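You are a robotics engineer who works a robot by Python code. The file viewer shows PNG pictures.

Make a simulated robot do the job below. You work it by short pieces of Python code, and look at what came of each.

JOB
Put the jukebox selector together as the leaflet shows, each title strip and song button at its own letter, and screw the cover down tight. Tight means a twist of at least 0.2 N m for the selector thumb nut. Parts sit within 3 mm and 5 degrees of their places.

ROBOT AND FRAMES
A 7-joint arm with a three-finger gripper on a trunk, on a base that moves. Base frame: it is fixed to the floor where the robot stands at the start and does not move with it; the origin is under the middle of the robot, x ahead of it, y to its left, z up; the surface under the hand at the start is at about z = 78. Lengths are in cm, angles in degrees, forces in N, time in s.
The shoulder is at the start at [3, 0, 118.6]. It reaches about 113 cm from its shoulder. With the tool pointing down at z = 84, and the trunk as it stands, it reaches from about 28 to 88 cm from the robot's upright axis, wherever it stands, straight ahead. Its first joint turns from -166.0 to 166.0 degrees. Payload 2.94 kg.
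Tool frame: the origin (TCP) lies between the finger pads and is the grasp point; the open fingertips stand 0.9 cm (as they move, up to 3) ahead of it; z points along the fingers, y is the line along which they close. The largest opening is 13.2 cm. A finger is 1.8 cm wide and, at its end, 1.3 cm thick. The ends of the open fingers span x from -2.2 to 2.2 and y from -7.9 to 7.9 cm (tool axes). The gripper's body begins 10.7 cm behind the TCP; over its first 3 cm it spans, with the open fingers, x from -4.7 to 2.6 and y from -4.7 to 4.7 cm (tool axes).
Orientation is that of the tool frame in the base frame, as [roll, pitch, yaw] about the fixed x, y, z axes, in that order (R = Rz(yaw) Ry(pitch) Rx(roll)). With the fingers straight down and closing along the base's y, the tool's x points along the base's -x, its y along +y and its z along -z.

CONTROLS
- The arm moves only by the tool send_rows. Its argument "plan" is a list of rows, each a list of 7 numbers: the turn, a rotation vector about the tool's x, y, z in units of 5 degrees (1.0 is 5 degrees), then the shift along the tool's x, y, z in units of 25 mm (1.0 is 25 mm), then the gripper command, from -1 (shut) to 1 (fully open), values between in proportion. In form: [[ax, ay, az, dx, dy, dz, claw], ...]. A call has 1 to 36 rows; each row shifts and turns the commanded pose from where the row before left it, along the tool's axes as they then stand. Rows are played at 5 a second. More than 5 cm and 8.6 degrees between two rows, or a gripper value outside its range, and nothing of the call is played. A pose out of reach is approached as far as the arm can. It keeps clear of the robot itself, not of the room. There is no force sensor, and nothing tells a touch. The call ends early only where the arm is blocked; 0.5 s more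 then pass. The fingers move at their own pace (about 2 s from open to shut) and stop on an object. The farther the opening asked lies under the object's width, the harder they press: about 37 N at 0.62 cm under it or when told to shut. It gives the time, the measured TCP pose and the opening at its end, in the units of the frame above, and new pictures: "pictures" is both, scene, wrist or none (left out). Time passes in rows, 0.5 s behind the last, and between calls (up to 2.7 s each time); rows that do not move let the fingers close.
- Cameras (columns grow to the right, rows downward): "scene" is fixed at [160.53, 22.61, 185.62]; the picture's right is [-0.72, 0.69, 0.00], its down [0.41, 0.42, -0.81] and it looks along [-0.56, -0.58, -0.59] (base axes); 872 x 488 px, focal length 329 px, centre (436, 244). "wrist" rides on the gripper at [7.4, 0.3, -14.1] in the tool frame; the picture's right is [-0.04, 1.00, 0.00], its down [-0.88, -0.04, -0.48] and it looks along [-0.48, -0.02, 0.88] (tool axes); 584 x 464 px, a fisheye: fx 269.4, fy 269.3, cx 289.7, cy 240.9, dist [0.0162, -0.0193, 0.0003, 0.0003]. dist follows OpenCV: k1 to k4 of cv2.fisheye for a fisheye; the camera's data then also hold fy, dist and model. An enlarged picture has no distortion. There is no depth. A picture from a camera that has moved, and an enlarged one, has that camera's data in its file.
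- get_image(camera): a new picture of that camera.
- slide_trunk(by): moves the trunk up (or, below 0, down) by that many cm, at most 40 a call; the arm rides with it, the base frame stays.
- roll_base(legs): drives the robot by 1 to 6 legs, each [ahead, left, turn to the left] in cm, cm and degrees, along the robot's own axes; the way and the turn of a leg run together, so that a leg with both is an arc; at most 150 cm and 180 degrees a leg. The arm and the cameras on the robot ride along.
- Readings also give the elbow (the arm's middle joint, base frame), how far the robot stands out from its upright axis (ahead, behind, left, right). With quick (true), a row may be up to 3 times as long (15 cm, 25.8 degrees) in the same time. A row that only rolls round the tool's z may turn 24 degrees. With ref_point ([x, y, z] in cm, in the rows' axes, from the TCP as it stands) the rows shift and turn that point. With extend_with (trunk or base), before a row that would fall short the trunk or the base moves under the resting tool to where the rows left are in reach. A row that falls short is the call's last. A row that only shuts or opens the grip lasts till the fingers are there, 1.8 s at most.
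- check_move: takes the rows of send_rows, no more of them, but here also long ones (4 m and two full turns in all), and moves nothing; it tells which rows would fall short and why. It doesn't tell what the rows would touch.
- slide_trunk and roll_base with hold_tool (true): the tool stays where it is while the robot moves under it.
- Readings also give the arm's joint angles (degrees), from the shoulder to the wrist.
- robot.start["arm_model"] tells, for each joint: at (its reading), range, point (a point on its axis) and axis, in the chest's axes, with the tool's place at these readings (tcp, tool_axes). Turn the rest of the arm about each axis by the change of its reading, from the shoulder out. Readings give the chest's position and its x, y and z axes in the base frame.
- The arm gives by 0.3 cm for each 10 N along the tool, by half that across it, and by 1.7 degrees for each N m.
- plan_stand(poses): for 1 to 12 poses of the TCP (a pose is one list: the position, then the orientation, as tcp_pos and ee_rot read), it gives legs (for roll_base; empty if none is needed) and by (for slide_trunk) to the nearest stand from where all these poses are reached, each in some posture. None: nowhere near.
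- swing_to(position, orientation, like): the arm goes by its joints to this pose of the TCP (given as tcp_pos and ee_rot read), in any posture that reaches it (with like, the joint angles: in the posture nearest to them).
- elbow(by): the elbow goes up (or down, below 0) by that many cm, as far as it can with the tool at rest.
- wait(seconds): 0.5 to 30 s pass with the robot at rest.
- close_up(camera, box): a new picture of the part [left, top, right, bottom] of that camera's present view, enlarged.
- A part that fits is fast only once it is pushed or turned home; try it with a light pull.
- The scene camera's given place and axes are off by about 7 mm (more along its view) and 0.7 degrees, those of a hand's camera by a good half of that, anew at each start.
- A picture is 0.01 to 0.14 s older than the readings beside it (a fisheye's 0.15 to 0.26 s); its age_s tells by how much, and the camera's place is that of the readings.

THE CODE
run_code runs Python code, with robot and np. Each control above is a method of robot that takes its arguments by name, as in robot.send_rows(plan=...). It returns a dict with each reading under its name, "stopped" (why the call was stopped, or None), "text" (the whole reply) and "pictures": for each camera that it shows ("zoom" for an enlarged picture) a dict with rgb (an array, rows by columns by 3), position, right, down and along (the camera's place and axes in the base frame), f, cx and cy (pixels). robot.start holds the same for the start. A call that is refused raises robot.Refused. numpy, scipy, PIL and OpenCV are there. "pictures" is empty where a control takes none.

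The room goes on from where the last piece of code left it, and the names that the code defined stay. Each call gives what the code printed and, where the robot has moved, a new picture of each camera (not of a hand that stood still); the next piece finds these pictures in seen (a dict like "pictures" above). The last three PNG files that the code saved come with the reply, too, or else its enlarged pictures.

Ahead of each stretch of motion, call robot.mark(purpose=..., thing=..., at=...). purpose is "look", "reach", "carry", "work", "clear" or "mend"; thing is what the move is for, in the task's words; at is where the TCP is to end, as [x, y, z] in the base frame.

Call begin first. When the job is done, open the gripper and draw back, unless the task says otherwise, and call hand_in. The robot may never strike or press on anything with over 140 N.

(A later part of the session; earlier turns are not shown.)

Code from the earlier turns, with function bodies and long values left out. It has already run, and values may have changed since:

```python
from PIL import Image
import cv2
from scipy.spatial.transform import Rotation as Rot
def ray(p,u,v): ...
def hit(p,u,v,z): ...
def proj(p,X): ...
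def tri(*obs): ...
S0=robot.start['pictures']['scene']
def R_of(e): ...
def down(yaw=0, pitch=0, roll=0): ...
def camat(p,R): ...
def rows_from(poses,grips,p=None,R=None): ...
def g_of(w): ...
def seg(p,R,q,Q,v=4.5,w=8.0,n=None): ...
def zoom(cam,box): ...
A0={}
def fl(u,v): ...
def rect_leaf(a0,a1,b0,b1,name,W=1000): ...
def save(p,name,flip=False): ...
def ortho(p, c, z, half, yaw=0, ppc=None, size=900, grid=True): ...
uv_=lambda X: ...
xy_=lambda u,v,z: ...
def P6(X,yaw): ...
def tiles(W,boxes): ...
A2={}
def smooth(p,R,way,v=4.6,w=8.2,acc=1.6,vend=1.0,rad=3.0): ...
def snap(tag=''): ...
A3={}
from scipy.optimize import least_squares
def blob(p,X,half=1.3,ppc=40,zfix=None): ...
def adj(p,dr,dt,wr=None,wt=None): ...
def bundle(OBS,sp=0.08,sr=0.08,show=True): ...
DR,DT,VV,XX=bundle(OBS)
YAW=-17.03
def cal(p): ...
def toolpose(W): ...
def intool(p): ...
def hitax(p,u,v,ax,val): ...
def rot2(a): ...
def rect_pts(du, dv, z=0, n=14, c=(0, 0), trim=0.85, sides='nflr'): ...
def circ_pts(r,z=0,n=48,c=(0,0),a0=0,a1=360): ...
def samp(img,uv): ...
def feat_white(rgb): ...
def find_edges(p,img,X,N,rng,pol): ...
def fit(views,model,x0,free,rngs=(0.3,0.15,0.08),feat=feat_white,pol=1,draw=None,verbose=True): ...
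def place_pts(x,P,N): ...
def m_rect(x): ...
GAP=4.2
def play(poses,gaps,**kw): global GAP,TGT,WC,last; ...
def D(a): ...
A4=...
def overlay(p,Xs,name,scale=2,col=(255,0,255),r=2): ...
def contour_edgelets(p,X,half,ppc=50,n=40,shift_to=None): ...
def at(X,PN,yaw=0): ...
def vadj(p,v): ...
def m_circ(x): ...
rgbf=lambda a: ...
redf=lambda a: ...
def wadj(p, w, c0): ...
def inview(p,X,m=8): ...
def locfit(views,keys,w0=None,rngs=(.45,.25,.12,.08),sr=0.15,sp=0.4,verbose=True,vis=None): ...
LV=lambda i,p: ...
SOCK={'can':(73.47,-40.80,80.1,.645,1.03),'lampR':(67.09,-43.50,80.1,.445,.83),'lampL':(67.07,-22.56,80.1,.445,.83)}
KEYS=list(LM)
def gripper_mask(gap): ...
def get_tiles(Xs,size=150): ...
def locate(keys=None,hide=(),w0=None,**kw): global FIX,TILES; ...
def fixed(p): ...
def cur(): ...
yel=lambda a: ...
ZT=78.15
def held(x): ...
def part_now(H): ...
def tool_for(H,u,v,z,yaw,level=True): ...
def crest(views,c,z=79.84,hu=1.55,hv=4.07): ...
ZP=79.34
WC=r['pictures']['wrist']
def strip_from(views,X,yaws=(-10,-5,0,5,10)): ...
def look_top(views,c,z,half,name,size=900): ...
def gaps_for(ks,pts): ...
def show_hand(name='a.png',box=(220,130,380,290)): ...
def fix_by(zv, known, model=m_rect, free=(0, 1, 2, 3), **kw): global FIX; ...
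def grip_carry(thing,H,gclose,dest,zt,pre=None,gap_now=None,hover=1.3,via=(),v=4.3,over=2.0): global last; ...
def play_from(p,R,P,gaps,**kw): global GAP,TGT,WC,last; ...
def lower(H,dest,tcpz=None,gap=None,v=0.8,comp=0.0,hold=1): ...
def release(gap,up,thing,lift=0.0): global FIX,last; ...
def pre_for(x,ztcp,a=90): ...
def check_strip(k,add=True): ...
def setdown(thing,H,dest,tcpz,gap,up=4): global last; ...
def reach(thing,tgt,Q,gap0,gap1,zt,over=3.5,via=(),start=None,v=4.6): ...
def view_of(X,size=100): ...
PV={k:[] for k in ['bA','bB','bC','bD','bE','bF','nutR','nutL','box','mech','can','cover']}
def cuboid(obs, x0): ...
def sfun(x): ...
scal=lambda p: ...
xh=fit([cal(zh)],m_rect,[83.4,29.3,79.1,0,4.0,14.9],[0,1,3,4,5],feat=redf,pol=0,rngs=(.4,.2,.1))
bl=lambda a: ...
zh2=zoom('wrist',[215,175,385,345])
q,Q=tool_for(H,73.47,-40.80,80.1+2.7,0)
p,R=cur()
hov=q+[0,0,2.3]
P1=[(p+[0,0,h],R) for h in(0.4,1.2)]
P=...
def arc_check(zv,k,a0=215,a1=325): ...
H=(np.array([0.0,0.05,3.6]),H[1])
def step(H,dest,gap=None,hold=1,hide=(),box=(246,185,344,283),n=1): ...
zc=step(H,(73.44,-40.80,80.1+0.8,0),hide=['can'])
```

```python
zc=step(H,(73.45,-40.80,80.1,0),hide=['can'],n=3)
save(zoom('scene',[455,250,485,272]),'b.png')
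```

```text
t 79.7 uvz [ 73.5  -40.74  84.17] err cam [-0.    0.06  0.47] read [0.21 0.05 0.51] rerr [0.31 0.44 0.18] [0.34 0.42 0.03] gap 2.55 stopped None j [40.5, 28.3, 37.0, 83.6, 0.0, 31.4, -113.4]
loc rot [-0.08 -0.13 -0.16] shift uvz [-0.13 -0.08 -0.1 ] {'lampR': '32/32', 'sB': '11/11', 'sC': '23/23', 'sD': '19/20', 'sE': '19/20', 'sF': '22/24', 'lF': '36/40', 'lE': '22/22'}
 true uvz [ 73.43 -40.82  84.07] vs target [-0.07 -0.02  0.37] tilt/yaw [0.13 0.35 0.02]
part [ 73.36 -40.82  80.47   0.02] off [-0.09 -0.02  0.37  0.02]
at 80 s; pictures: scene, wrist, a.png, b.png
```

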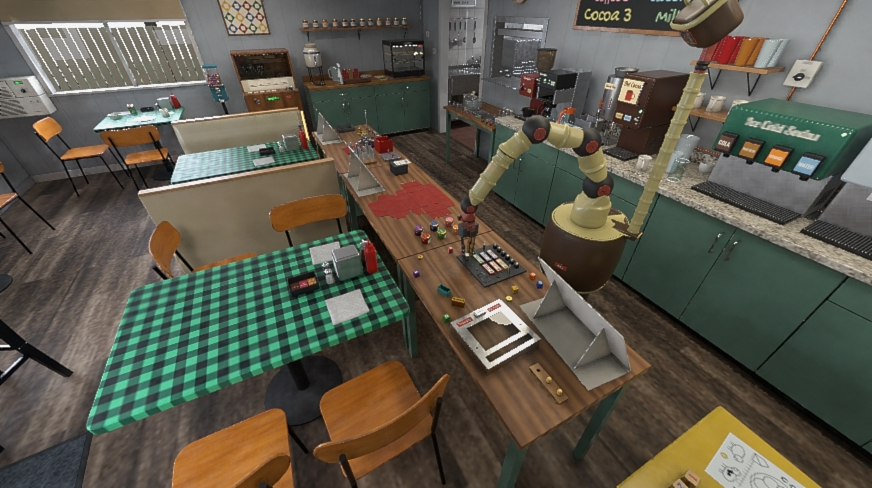

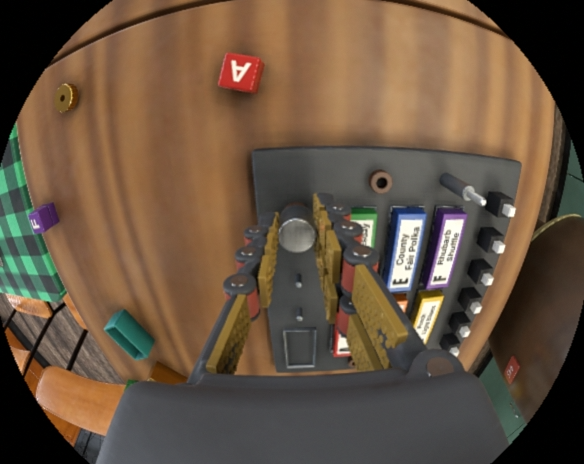

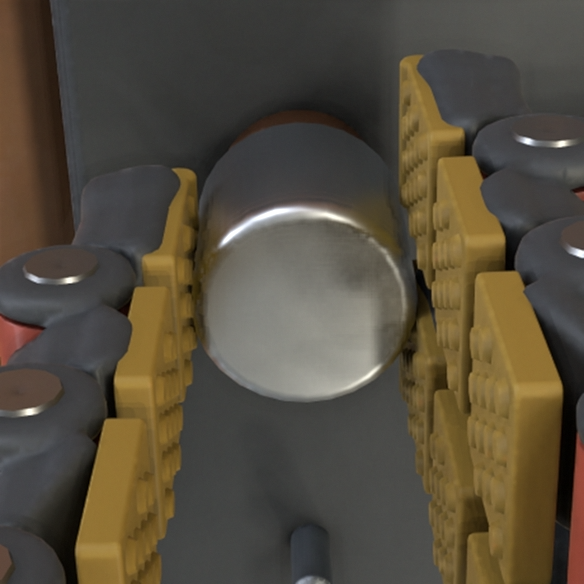

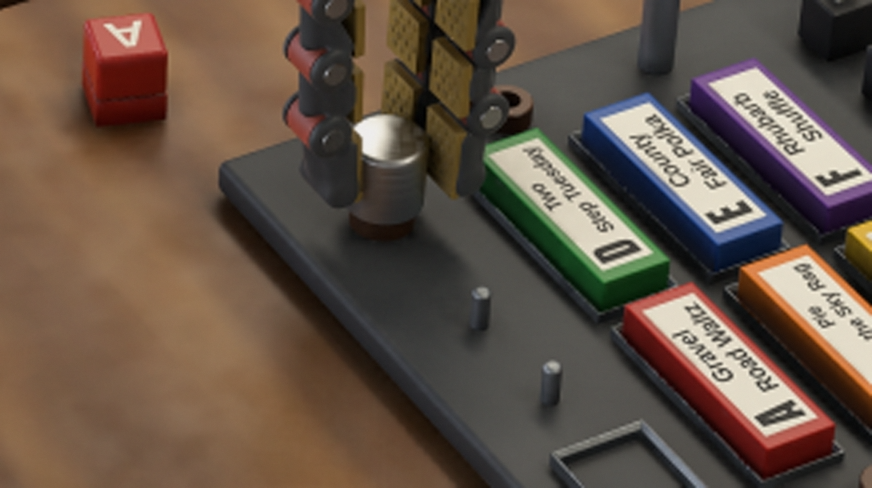

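```python
def circ(u,v,z,r,n=36): return place_pts([u,v,z,0],*circ_pts(r,n=n))[0]
def sview(X,size=26):
    uv=proj(scal(S0),X); return scal(zoom('scene',[uv[0]-size*.893,uv[1]-size/2,uv[0]+size*.893,uv[1]+size/2]))
sv=sview(xy_(73.47,-40.8,81),16)
overlay(sv,np.vstack([circ(73.47,-40.8,79.34,1.03),circ(73.47,-40.8,80.1,1.27),circ(73.47,-40.8,82.6,1.27),circ(67.09,-43.5,80.1,.83),[XX['pinR']]]),'a.png',1.4,r=1.5)
save(sv,'b.png')
overlay(fixed(zc),np.vstack([circ(73.45,-40.8,79.34,1.03),circ(73.45,-40.8,80.1,1.27),circ(73.45,-40.8,82.6,1.27)]),'c.png',1.5,r=1.5)
```

```text
at 80 s; pictures: a.png, b.png, c.png
```

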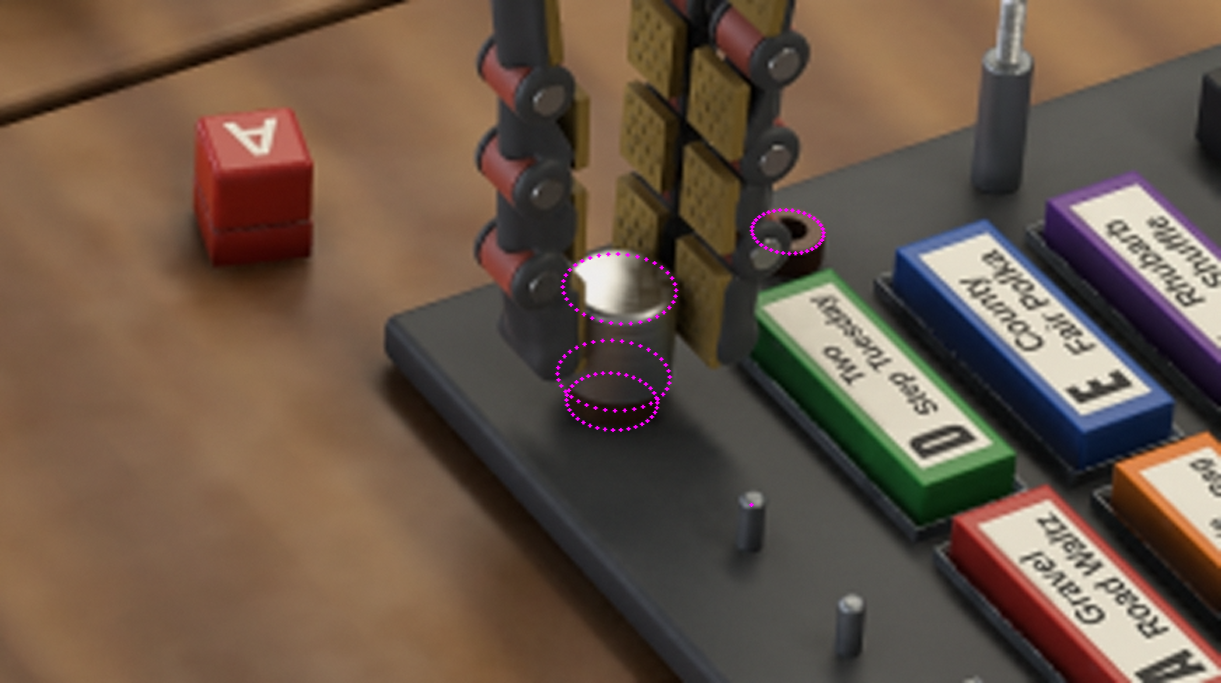

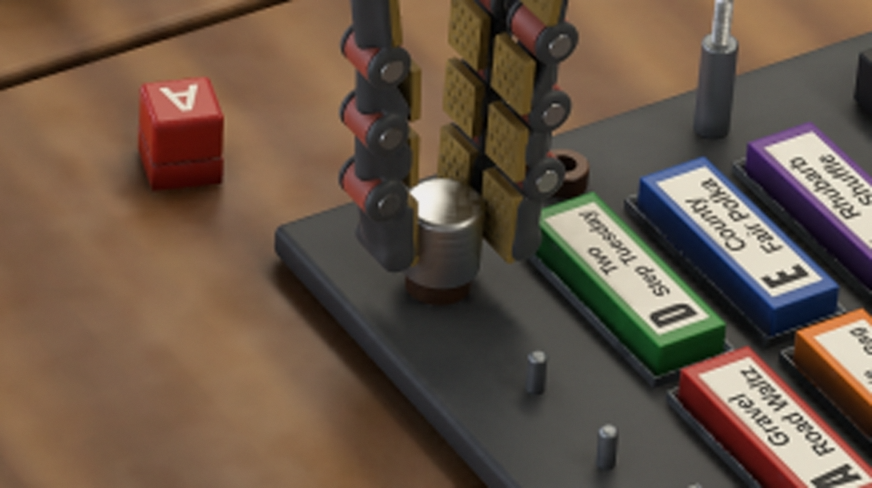

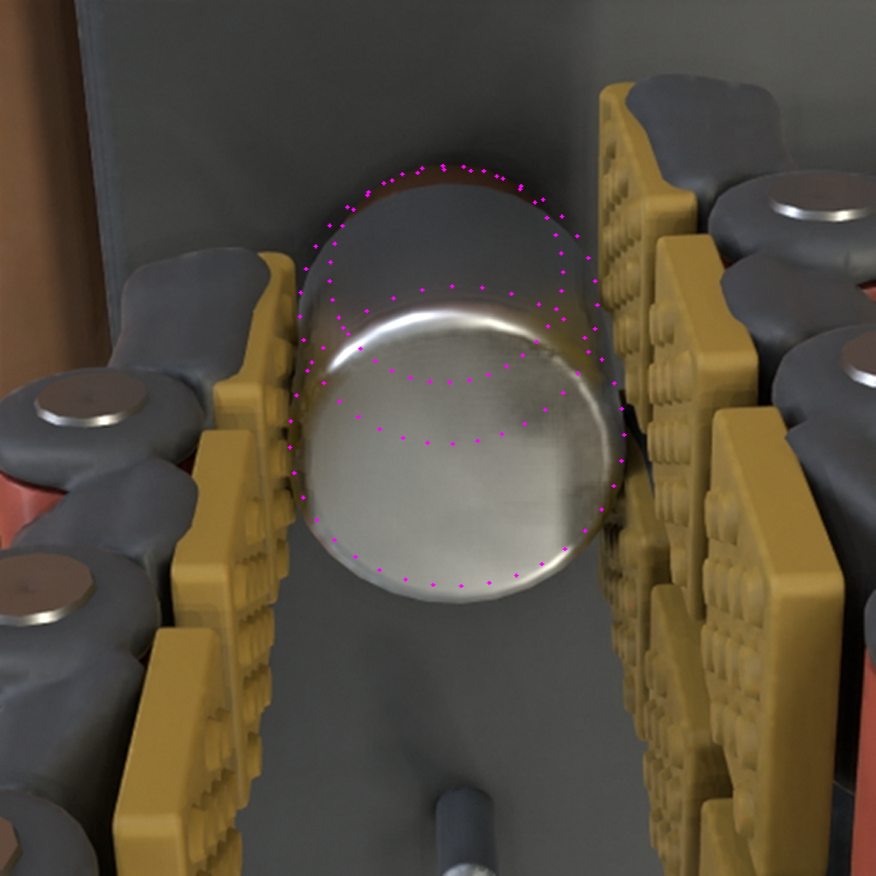

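```python
robot.mark(purpose='work',thing='silver can',at=(cur()[0]-[0,0,.4]).tolist())
zc=step(H,(73.42,-40.80,80.05,0),hide=['can'],n=2)
sv=sview(xy_(73.47,-40.8,81),16)
overlay(sv,np.vstack([circ(73.47,-40.8,79.34,1.03),circ(73.47,-40.8,80.1,1.27),circ(73.47,-40.8,82.6,1.27),circ(67.09,-43.5,80.1,.83),[XX['pinR']]]),'b.png',1.4,r=1.5)
overlay(fixed(zc),np.vstack([circ(73.45,-40.8,79.34,1.03),circ(73.45,-40.8,80.1,1.27),circ(73.45,-40.8,82.6,1.27)]),'c.png',1.5,r=1.5)
```

```text
t 80.3 uvz [ 73.41 -40.69  83.86] err cam [-0.06  0.11  0.21] read [ 0.19 -0.06  0.31] rerr [ 0.06 -0.07  0.1 ] [ 0.1  -0.03  0.03] gap 2.55 stopped None j [40.6, 28.4, 37.2, 83.6, 0.2, 30.8, -113.6]
loc rot [ 0.06 -0.03 -0.11] shift uvz [ 0.03 -0.19  0.1 ] {'lampR': '32/32', 'sB': '8/8', 'sC': '24/24', 'sD': '19/20', 'sE': '18/19', 'sF': '20/22', 'lF': '39/40', 'lE': '22/22'}
 true uvz [ 73.46 -40.87  83.97] vs target [-0.01 -0.07  0.32] tilt/yaw [ 0.15 -0.05 -0.  ]
part [ 73.41 -40.86  80.37  -0.  ] off [-0.01 -0.06  0.32 -0.  ]
at 80 s; pictures: scene, wrist, a.png, b.png, c.png
```

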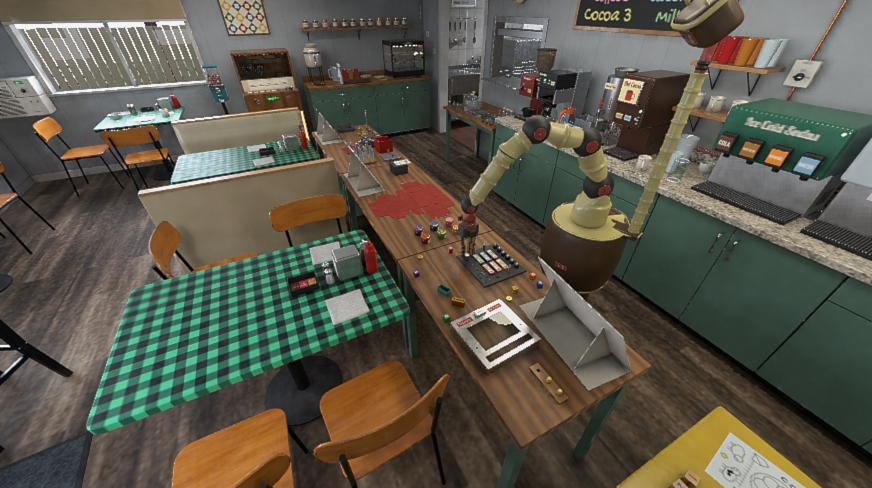

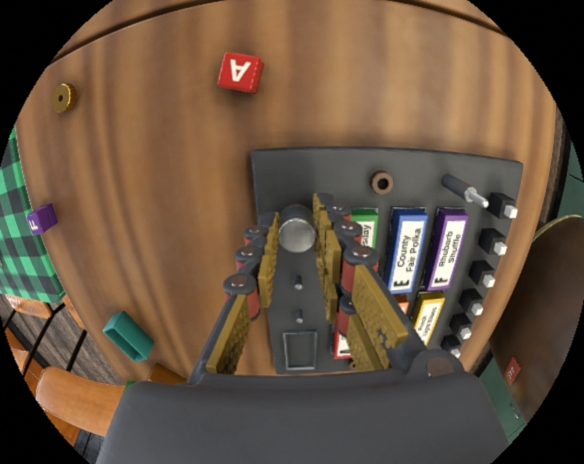

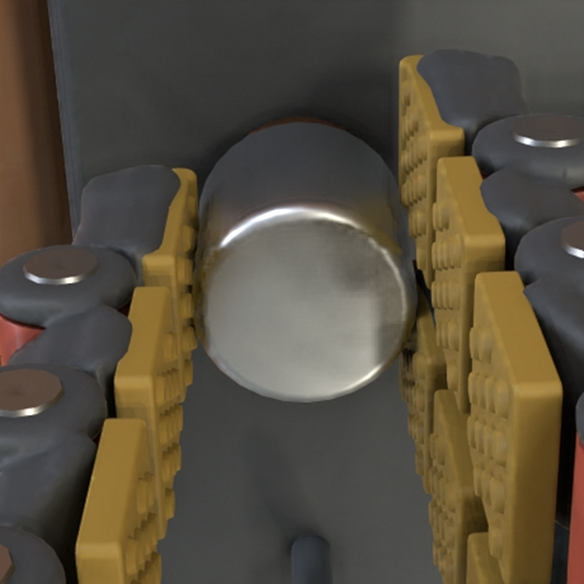

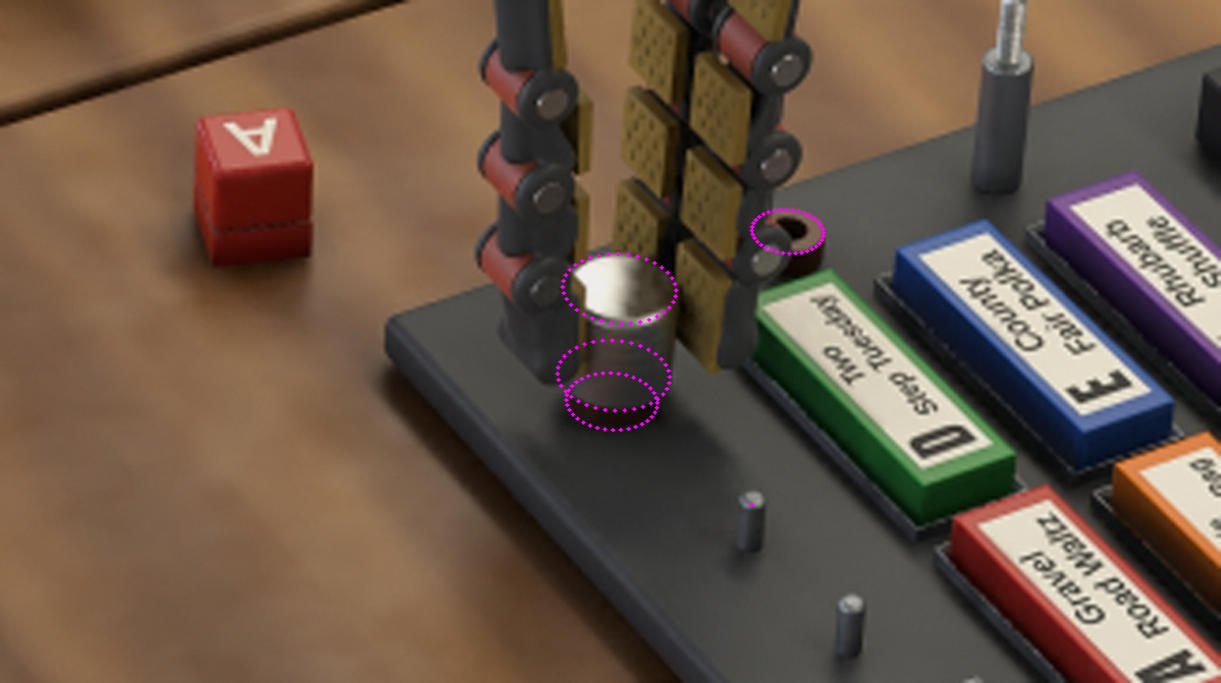

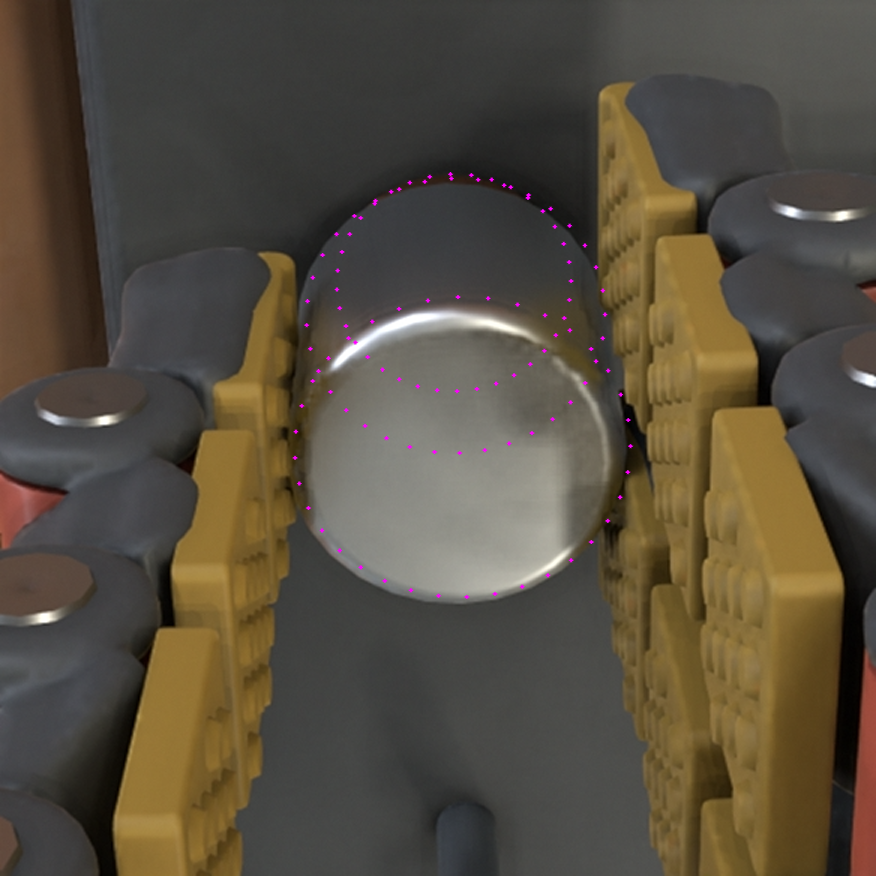

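```python
release(3.5,4,'silver can')
KEYS.remove('can')
xmech=np.array([92.17,-16.9,81.24,44.9,2.11,5.46])
tgt=xy_(xmech[0],xmech[1],83.2)
reach('coin block',tgt,D(90+xmech[3]),3.5,3.8,88)
z=show_hand(box=(230,160,360,290))
save(sview(xy_(73.47,-40.8,81),16),'b.png')
```

```text
released, gap 3.53 t 81.4
t 84.1 uvz [ 92.33 -16.46  82.91] err cam [ 0.16  0.44 -0.29] rerr [-0.28 -0.27 -0.24] gap 3.81 stopped None j [16.1, 46.9, 26.8, 61.4, -0.2, 44.1, -133.5]
at 84 s; pictures: scene, wrist, a.png, b.png
```

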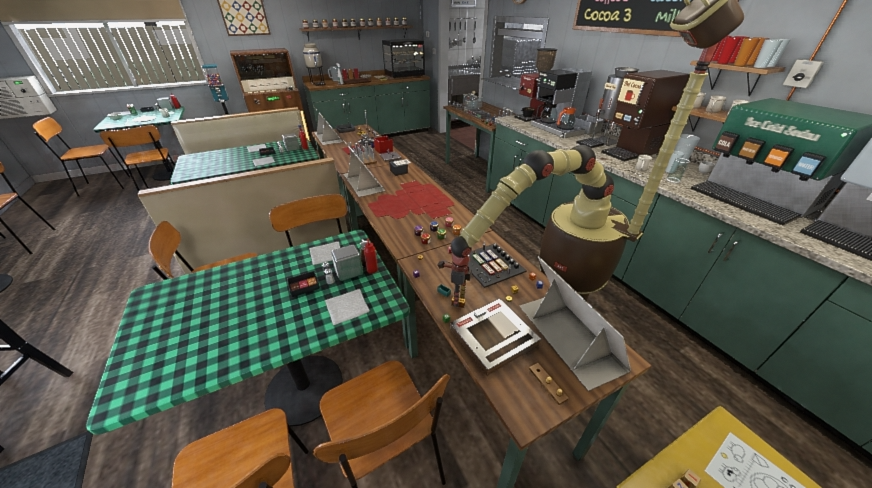

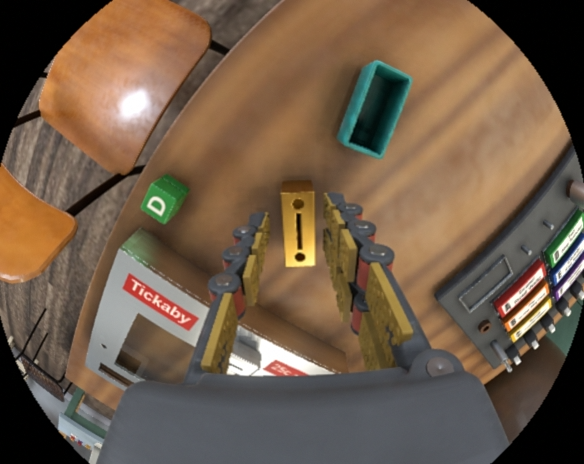

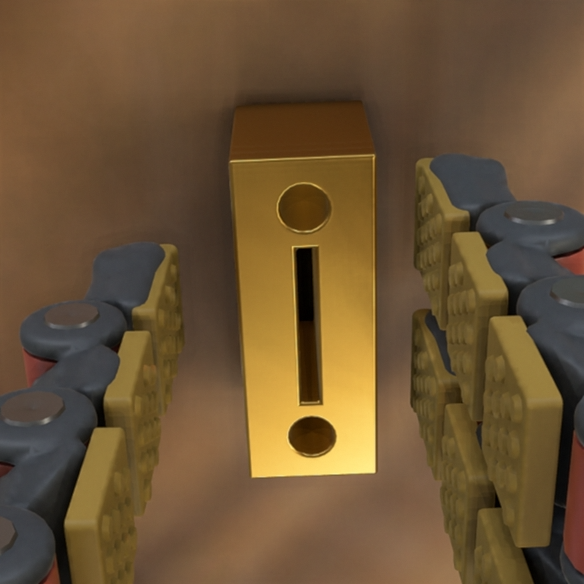

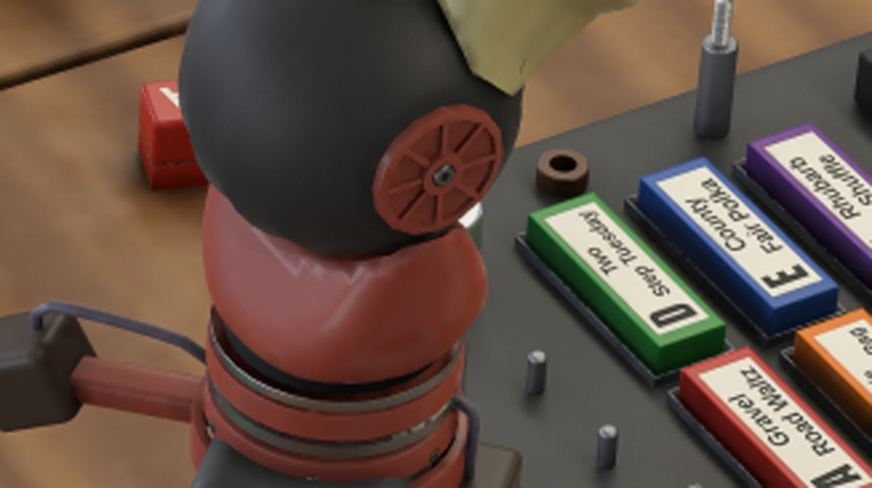

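```python
xm=fit([PV['mech'][0]],m_rect,xmech,[0,1,3,4,5],feat=rgbf,pol=0,rngs=(.15,.08))
FIX=None
c=uv_(hit(cal(z),308,322,81.24))
x=fit([cal(z)],m_rect,[*c,xm[3],xm[4],xm[5]],[0,1,2,3],feat=rgbf,pol=0,rngs=(.25,.12,.06))
FIX=(id(WC),np.r_[0,0,0,xy_(*xm[:3])-xy_(*x[:3])],cal(WC)['position']); x[:3]=xm[:3]
print('tool',uv_(cur()[0]),held(x)[0], 'near bottom edge',uv_(hit(fixed(z),298,103,ZT)), uv_(xy_(*x[:3])+rot2(YAW+x[3])@[0,-xm[5]/2,0]))
PV['box'].append(fixed(zoom('wrist',[320,55,430,165]))); PV['bD'].append(fixed(zoom('wrist',[115,150,213,248])))
COV2=[fixed(zoom('wrist',[80,220,260,400]))]
def m_pins(x): 
    a=place_pts([x[0],x[1],x[2],0],*circ_pts(x[3],n=24)); return a
for k in('pinL','pinR'):
    vs=[LV(4,A4['p2']),LV(3,A3['p4'] if k=='pinL' else A3['p1']),LV(0,A0['plate']),LV(2,A2['plate2'])]
    print(k,uv_(XX[k]))
look_top([LV(3,A3['plate']),LV(0,A0['plate']),LV(2,A2['plate2'])],(73.47,-33.03),80.65,(1,3),'b.png',600)
look_top([LV(3,A3['plate']),LV(0,A0['plate']),LV(2,A2['plate2'])],(73.47,-33.03),79.34,(1.5,3),'c.png',600)
```

```text
fit [ 92.13 -16.87  81.24  44.97   2.13   5.44] med res 0.08 inl 49 / 49
fit [ 92.34 -16.56  81.33  44.87   2.13   5.44] med res 0.15 inl 43 / 48
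tool [ 92.12 -16.76  82.83] [0.08 0.07 1.59] near bottom edge [ 94.02 -18.79  78.15] [ 94.05 -18.79  81.24]
pinL [ 73.46 -31.01  80.59]
pinR [ 73.49 -35.    80.59]
at 84 s; pictures: b.png, c.png
```

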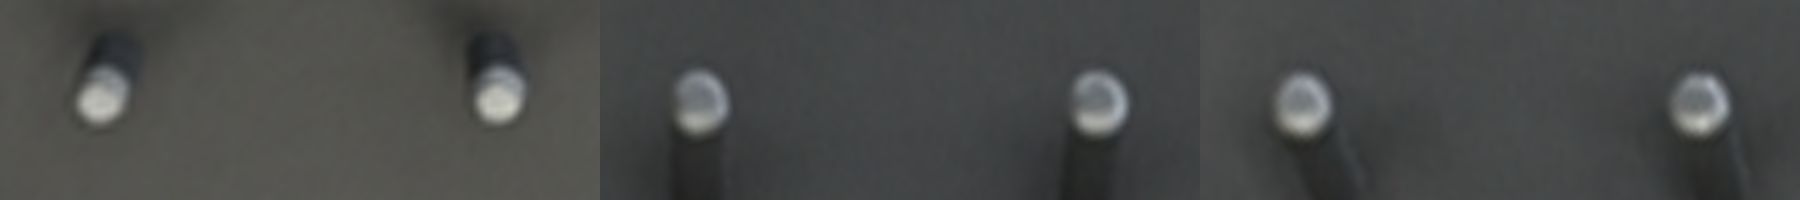

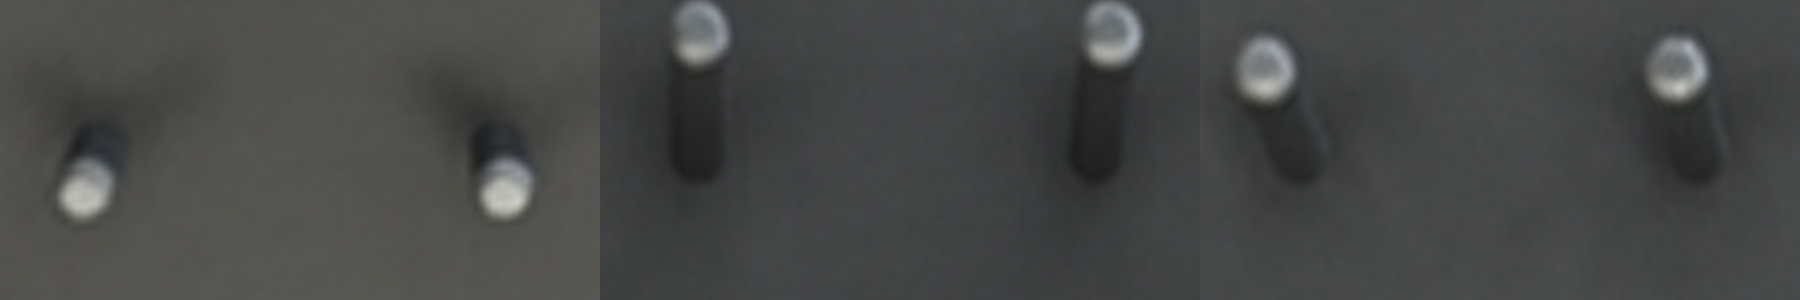

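```python
H=held(x); H[0][1]=0.0
MECH=(73.46,-33.02,ZP+3.09,0)
p,R,P=grip_carry('coin block',H,1.6,MECH,88.0,hover=2.3,over=1.5)
play_from(p,R,P+[P[-1]],1.6)
check=locate()
z=show_hand(box=(230,160,360,290))
x=fit([fixed(z)],m_rect,[*part_now(H),xm[4],xm[5]],[0,1,2,3],feat=rgbf,pol=0,rngs=(.25,.12,.06)); H=held(x); print(H[0])
```

```text
gap after closing 2.16
t 88.2 uvz [ 74.03 -32.85  86.31] err cam [ 0.57  0.1  -0.  ] rerr [ 0.07 -0.32  0.51] gap 2.16 stopped None j [33.1, 22.7, 38.3, 88.4, 0.5, 30.1, -106.7]
loc rot [-0.09 -0.05 -0.13] shift uvz [-0.07 -0.19 -0.17] {'lampR': '32/32', 'sA': '22/22', 'sB': '20/22', 'sC': '19/20', 'sD': '18/20', 'sE': '23/24', 'sF': '23/24', 'lC': '40/40', 'lB': '23/23', 'lF': '38/40', 'lE': '38/40'}
 true uvz [ 74.   -33.06  86.13] vs target [ 0.54 -0.12 -0.19] tilt/yaw [ 0.08 -0.36  0.38]
fit [ 74.09 -33.15  84.7   -0.15   2.13   5.44] med res 0.24 inl 43 / 54
[ 0.09 -0.08  1.42]
at 88 s; pictures: scene, wrist, a.png
```

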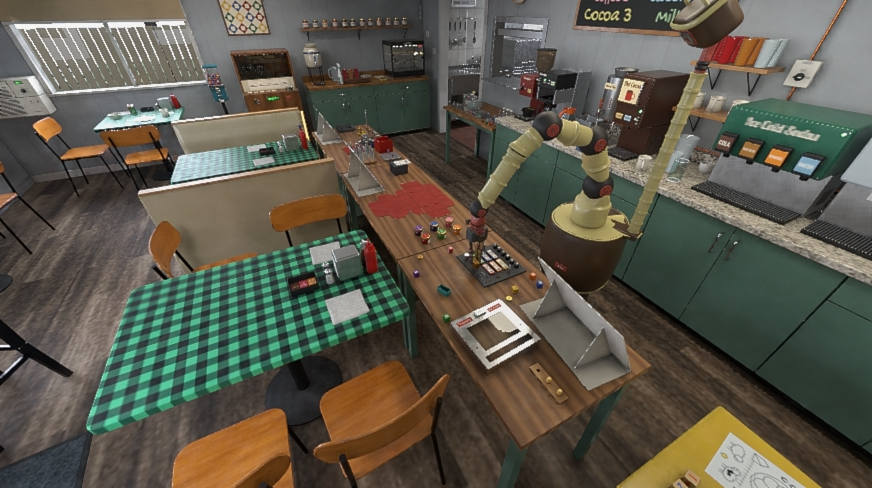

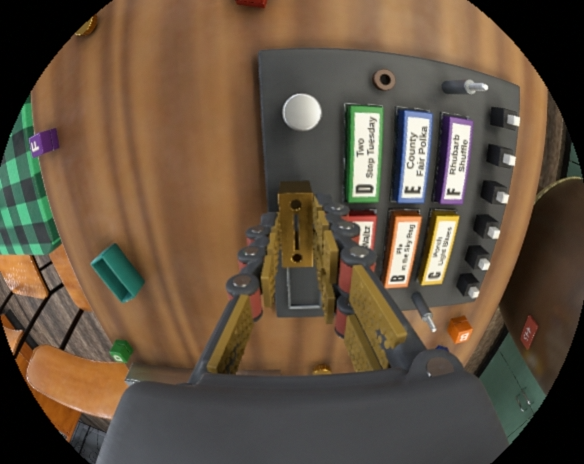

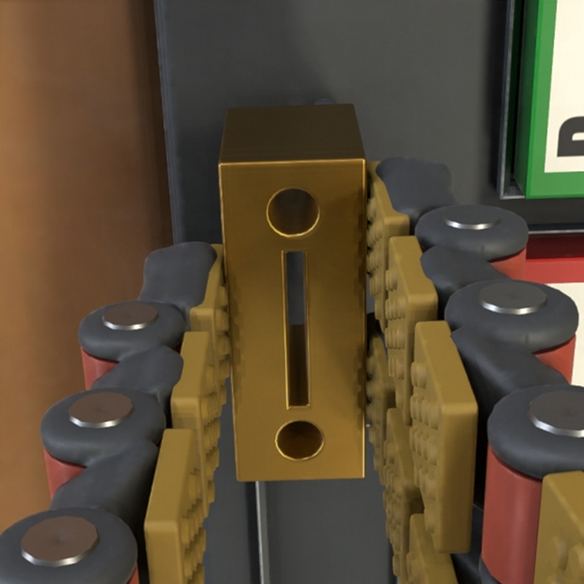

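```python
q=intool(z)
def cub_tool(zv,obs,dims,x0):
    q=intool(zv)
    def fun(x):
        Rr=Rot.from_rotvec(x[3:],degrees=True)
        return np.concatenate([proj(q,x[:3]+Rr.apply([s[0]*dims[0]/2,s[1]*dims[1]/2,s[2]*dims[2]]))-uv for s,uv in obs])
    s=least_squares(fun,x0); x=s.x; bot=x[:3]+Rot.from_rotvec(x[3:],degrees=True).apply([0,0,dims[2]])
    print('top',x[:3],'rot',x[3:],'bottom',bot,'res',np.abs(s.fun).max().round(1)); return x,bot
xx,bot=cub_tool(z,[((1,-1,0),(219.5,162)),((1,1,0),(365.5,158.5)),((-1,-1,0),(237.5,480.5)),((-1,1,0),(364,477)),((1,-1,1),(227.5,107)),((1,1,1),(354,103.5))],(5.44,2.13,3.09),[0,0,1.5,0,0,0])
check_strip('D');check_strip('E')
vc=view_of(xy_(73.47,-40.8,82.6)); save(vc,'b.png')
xcan=fit([vc],m_circ,[73.47,-40.8,82.6,1.26],[0,1,2],feat=bl,pol=1,rngs=(.2,.1,.06))
H=(bot,H[1])
lower(H,(MECH[0],MECH[1],80.65+0.25,0),comp=0.1)
locate()
z=show_hand(box=(230,160,360,290)); print(part_now(H)-[*MECH[:2],80.65,0])
```

```text
top [ 0.04 -0.08  1.56] rot [-0.37 -0.6   0.35] bottom [ 0.   -0.06  4.65] res 1.1
strip D off [-0.05 -0.06  0.12  0.13]
strip E off [-0.07  0.    0.13  0.14]
fit [ 73.46 -40.77  81.77   1.26] med res 0.35 inl 39 / 43
t 88.9 uvz [ 73.26 -32.7   85.61] err cam [-0.14  0.32  0.16] read [0.1  0.2  0.36] rerr [0.19 0.05 0.03] [ 0.29 -0.09  0.01] gap 2.16 stopped None j [33.2, 22.8, 38.8, 88.8, 0.5, 29.5, -106.8]
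loc rot [-0.06 -0.2  -0.13] shift uvz [ 0.1  -0.27  0.1 ] {'lampR': '32/32', 'sA': '23/23', 'sB': '21/21', 'sC': '19/20', 'sD': '17/18', 'sE': '24/24', 'sF': '13/20', 'lC': '40/40', 'lB': '20/20', 'lF': '39/40', 'lE': '39/40', 'lD': '40/40'}
 true uvz [ 73.43 -32.97  85.71] vs target [0.03 0.05 0.26] tilt/yaw [ 0.17 -0.11 -0.1 ]
[ 0.04  0.07  0.41 -0.1 ]
at 89 s; pictures: scene, wrist, b.png, a.png
```

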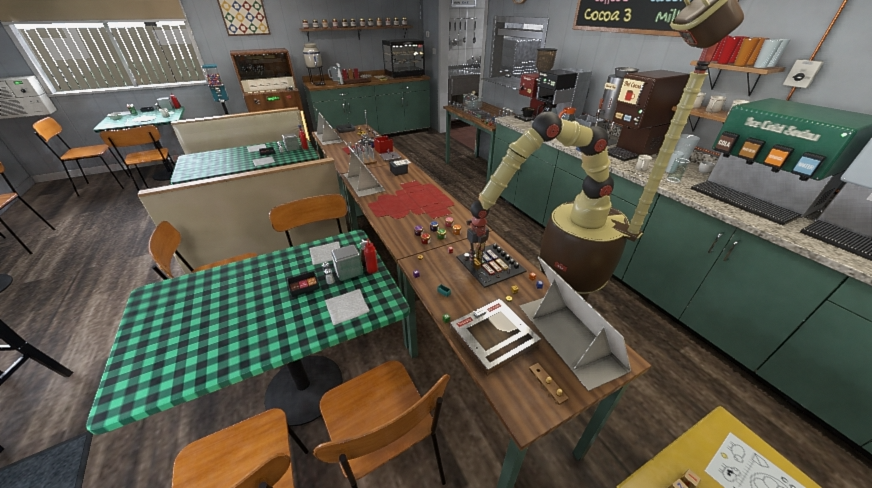

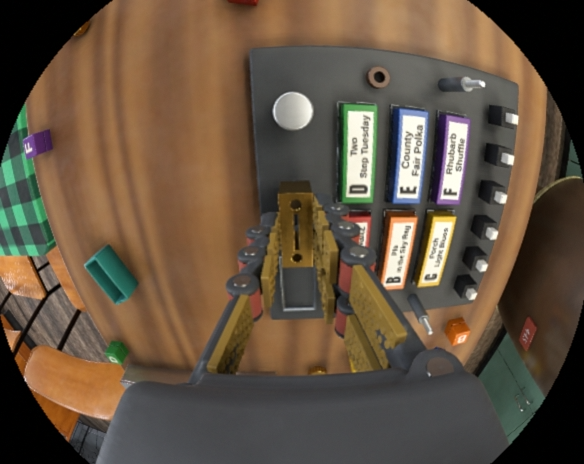

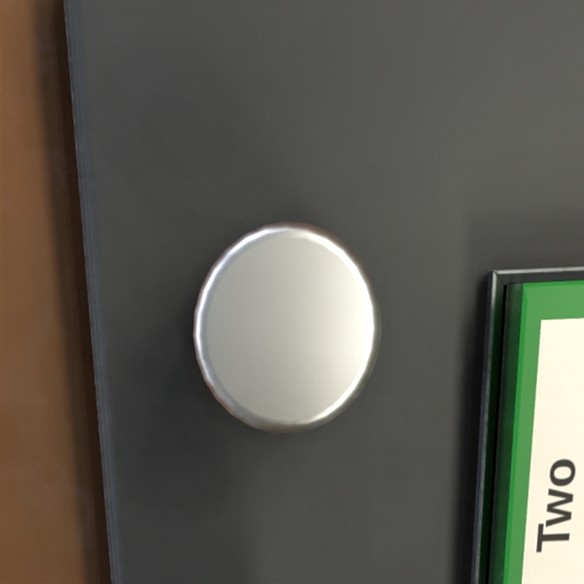

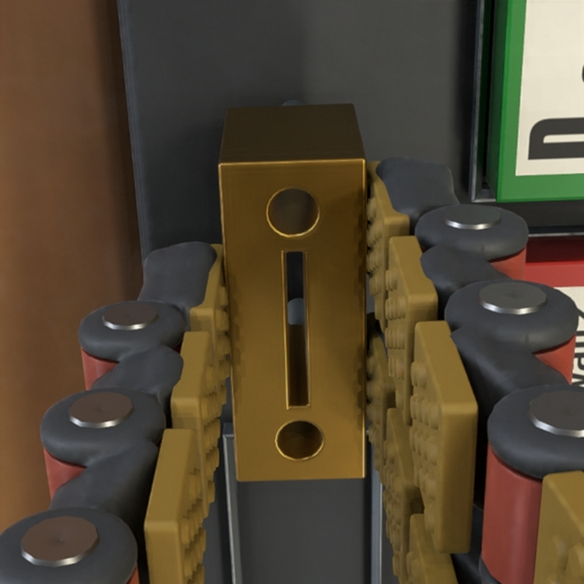

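```python
z=step(H,(MECH[0],MECH[1],79.25,0),n=4,box=(230,160,360,290))
save(sview(xy_(73.47,-33,81),20),'b.png')
```

```text
t 90.3 uvz [ 73.31 -32.72  85.49] err cam [-0.1   0.3   1.59] read [ 0.09 -0.05  1.73] rerr [-0.05  0.58 -0.1 ] [-0.05  0.54 -0.09] gap 2.21 stopped None j [32.9, 24.3, 38.4, 87.4, -0.6, 30.4, -105.5]
loc rot [-0.08 -0.19 -0.07] shift uvz [-0.01 -0.21  0.06] {'lampR': '32/32', 'sA': '21/22', 'sB': '23/23', 'sC': '22/24', 'sD': '18/20', 'sE': '16/18', 'sF': '13/18', 'lC': '39/40', 'lB': '20/20', 'lF': '40/40', 'lE': '40/40', 'lD': '40/40'}
 true uvz [ 73.36 -32.93  85.55] vs target [-0.04  0.09  1.65] tilt/yaw [-0.23  0.34 -0.17]
part [ 73.39 -32.95  80.9   -0.18] off [-0.07  0.07  1.65 -0.18]
at 90 s; pictures: scene, wrist, a.png, b.png
```

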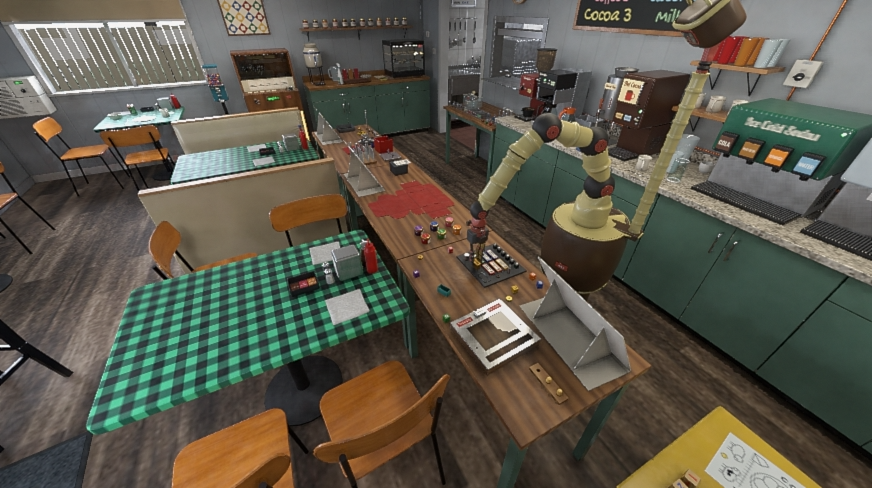

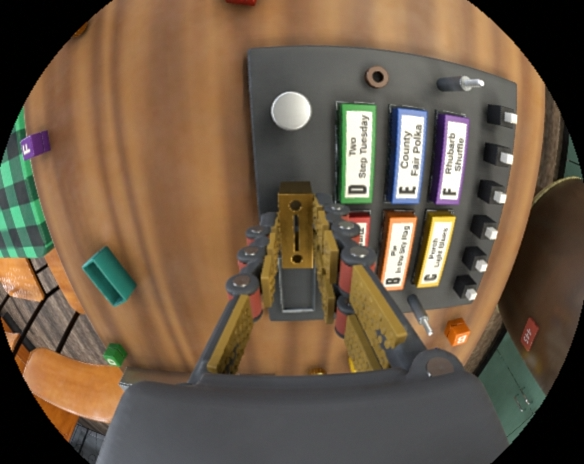

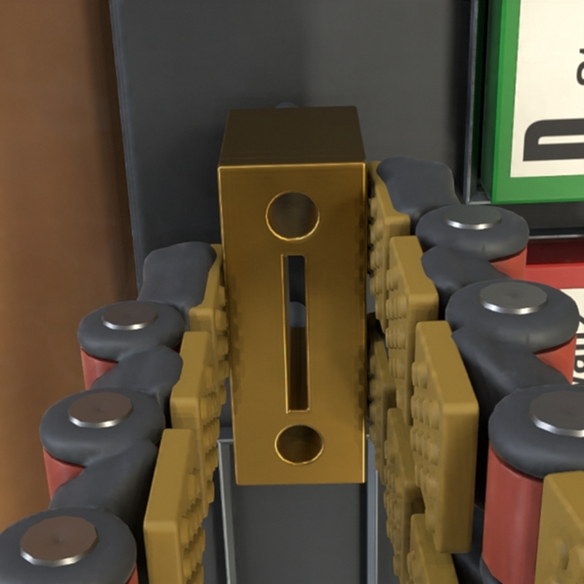

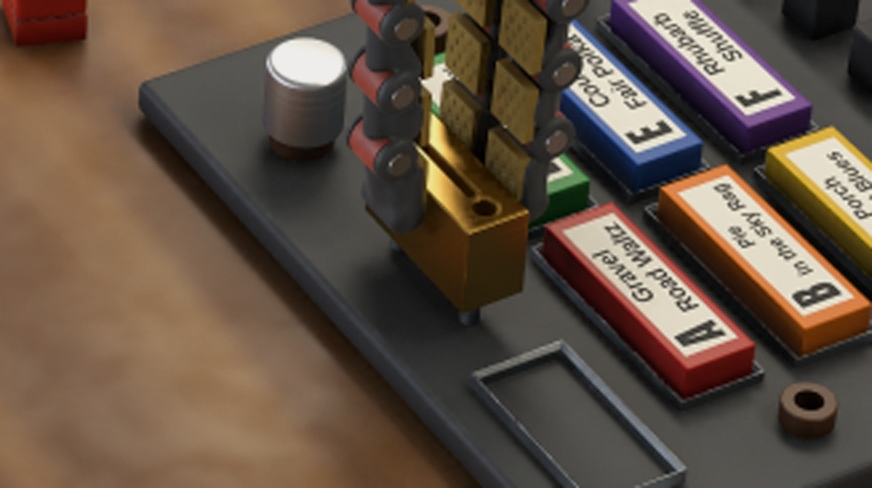

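```python
zz=zoom('wrist',[247,172,345,270]); fz=fixed(zz)
Image.fromarray(cv2.resize(zz['rgb'],None,fx=2,fy=2,interpolation=cv2.INTER_CUBIC)).save('a.png')
xx,bot=cub_tool(z,[((1,-1,0),(218.5,167)),((1,1,0),(366.5,163.5)),((-1,-1,0),(235.5,485)),((-1,1,0),(366,481)),((1,-1,1),(229,110)),((1,1,1),(357,106.5))],(5.44,2.13,3.09),[0,0,1.5,0,0,0])
p,R=cur(); Rr=R*Rot.from_rotvec(xx[3:],degrees=True)
for sx in(1,-1): print('hole',uv_(p+R.apply(bot)+Rr.apply([sx*1.99,0,0])))
print('pinR near',uv_(hit(fixed(z),288,102,ZP)),'pinL near',uv_(hit(fixed(z),297,301,ZP)))
sv=sview(xy_(73.47,-33,81),14)
C=[p+R.apply(xx[:3])+Rr.apply([a*2.72,b*1.065,c*3.09]) for a in(1,-1) for b in(1,-1) for c in(0,1)]
overlay(sv,np.vstack([C,circ(73.46,-31.02,ZP,.28,10),circ(73.46,-35.02,ZP,.28,10),circ(67.07,-22.56,80.1,.83),circ(73.47,-40.8,82.6,1.27)]),'b.png',1.5,r=1.5)
im=cv2.resize(np.clip(sv['rgb'].astype(float)*1.8,0,255).astype(np.uint8),None,fx=1.5,fy=1.5,interpolation=cv2.INTER_CUBIC);Image.fromarray(im).save('c.png')
```

```text
top [ 0.01 -0.08  1.44] rot [-1.04 -0.24  0.31] bottom [-0.01 -0.02  4.53] res 1.0
hole [ 73.35 -34.93  81.01]
hole [ 73.36 -30.95  81.01]
pinR near [ 73.41 -35.33  79.34] pinL near [ 73.35 -31.37  79.34]
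at 90 s; pictures: a.png, b.png, c.png
```

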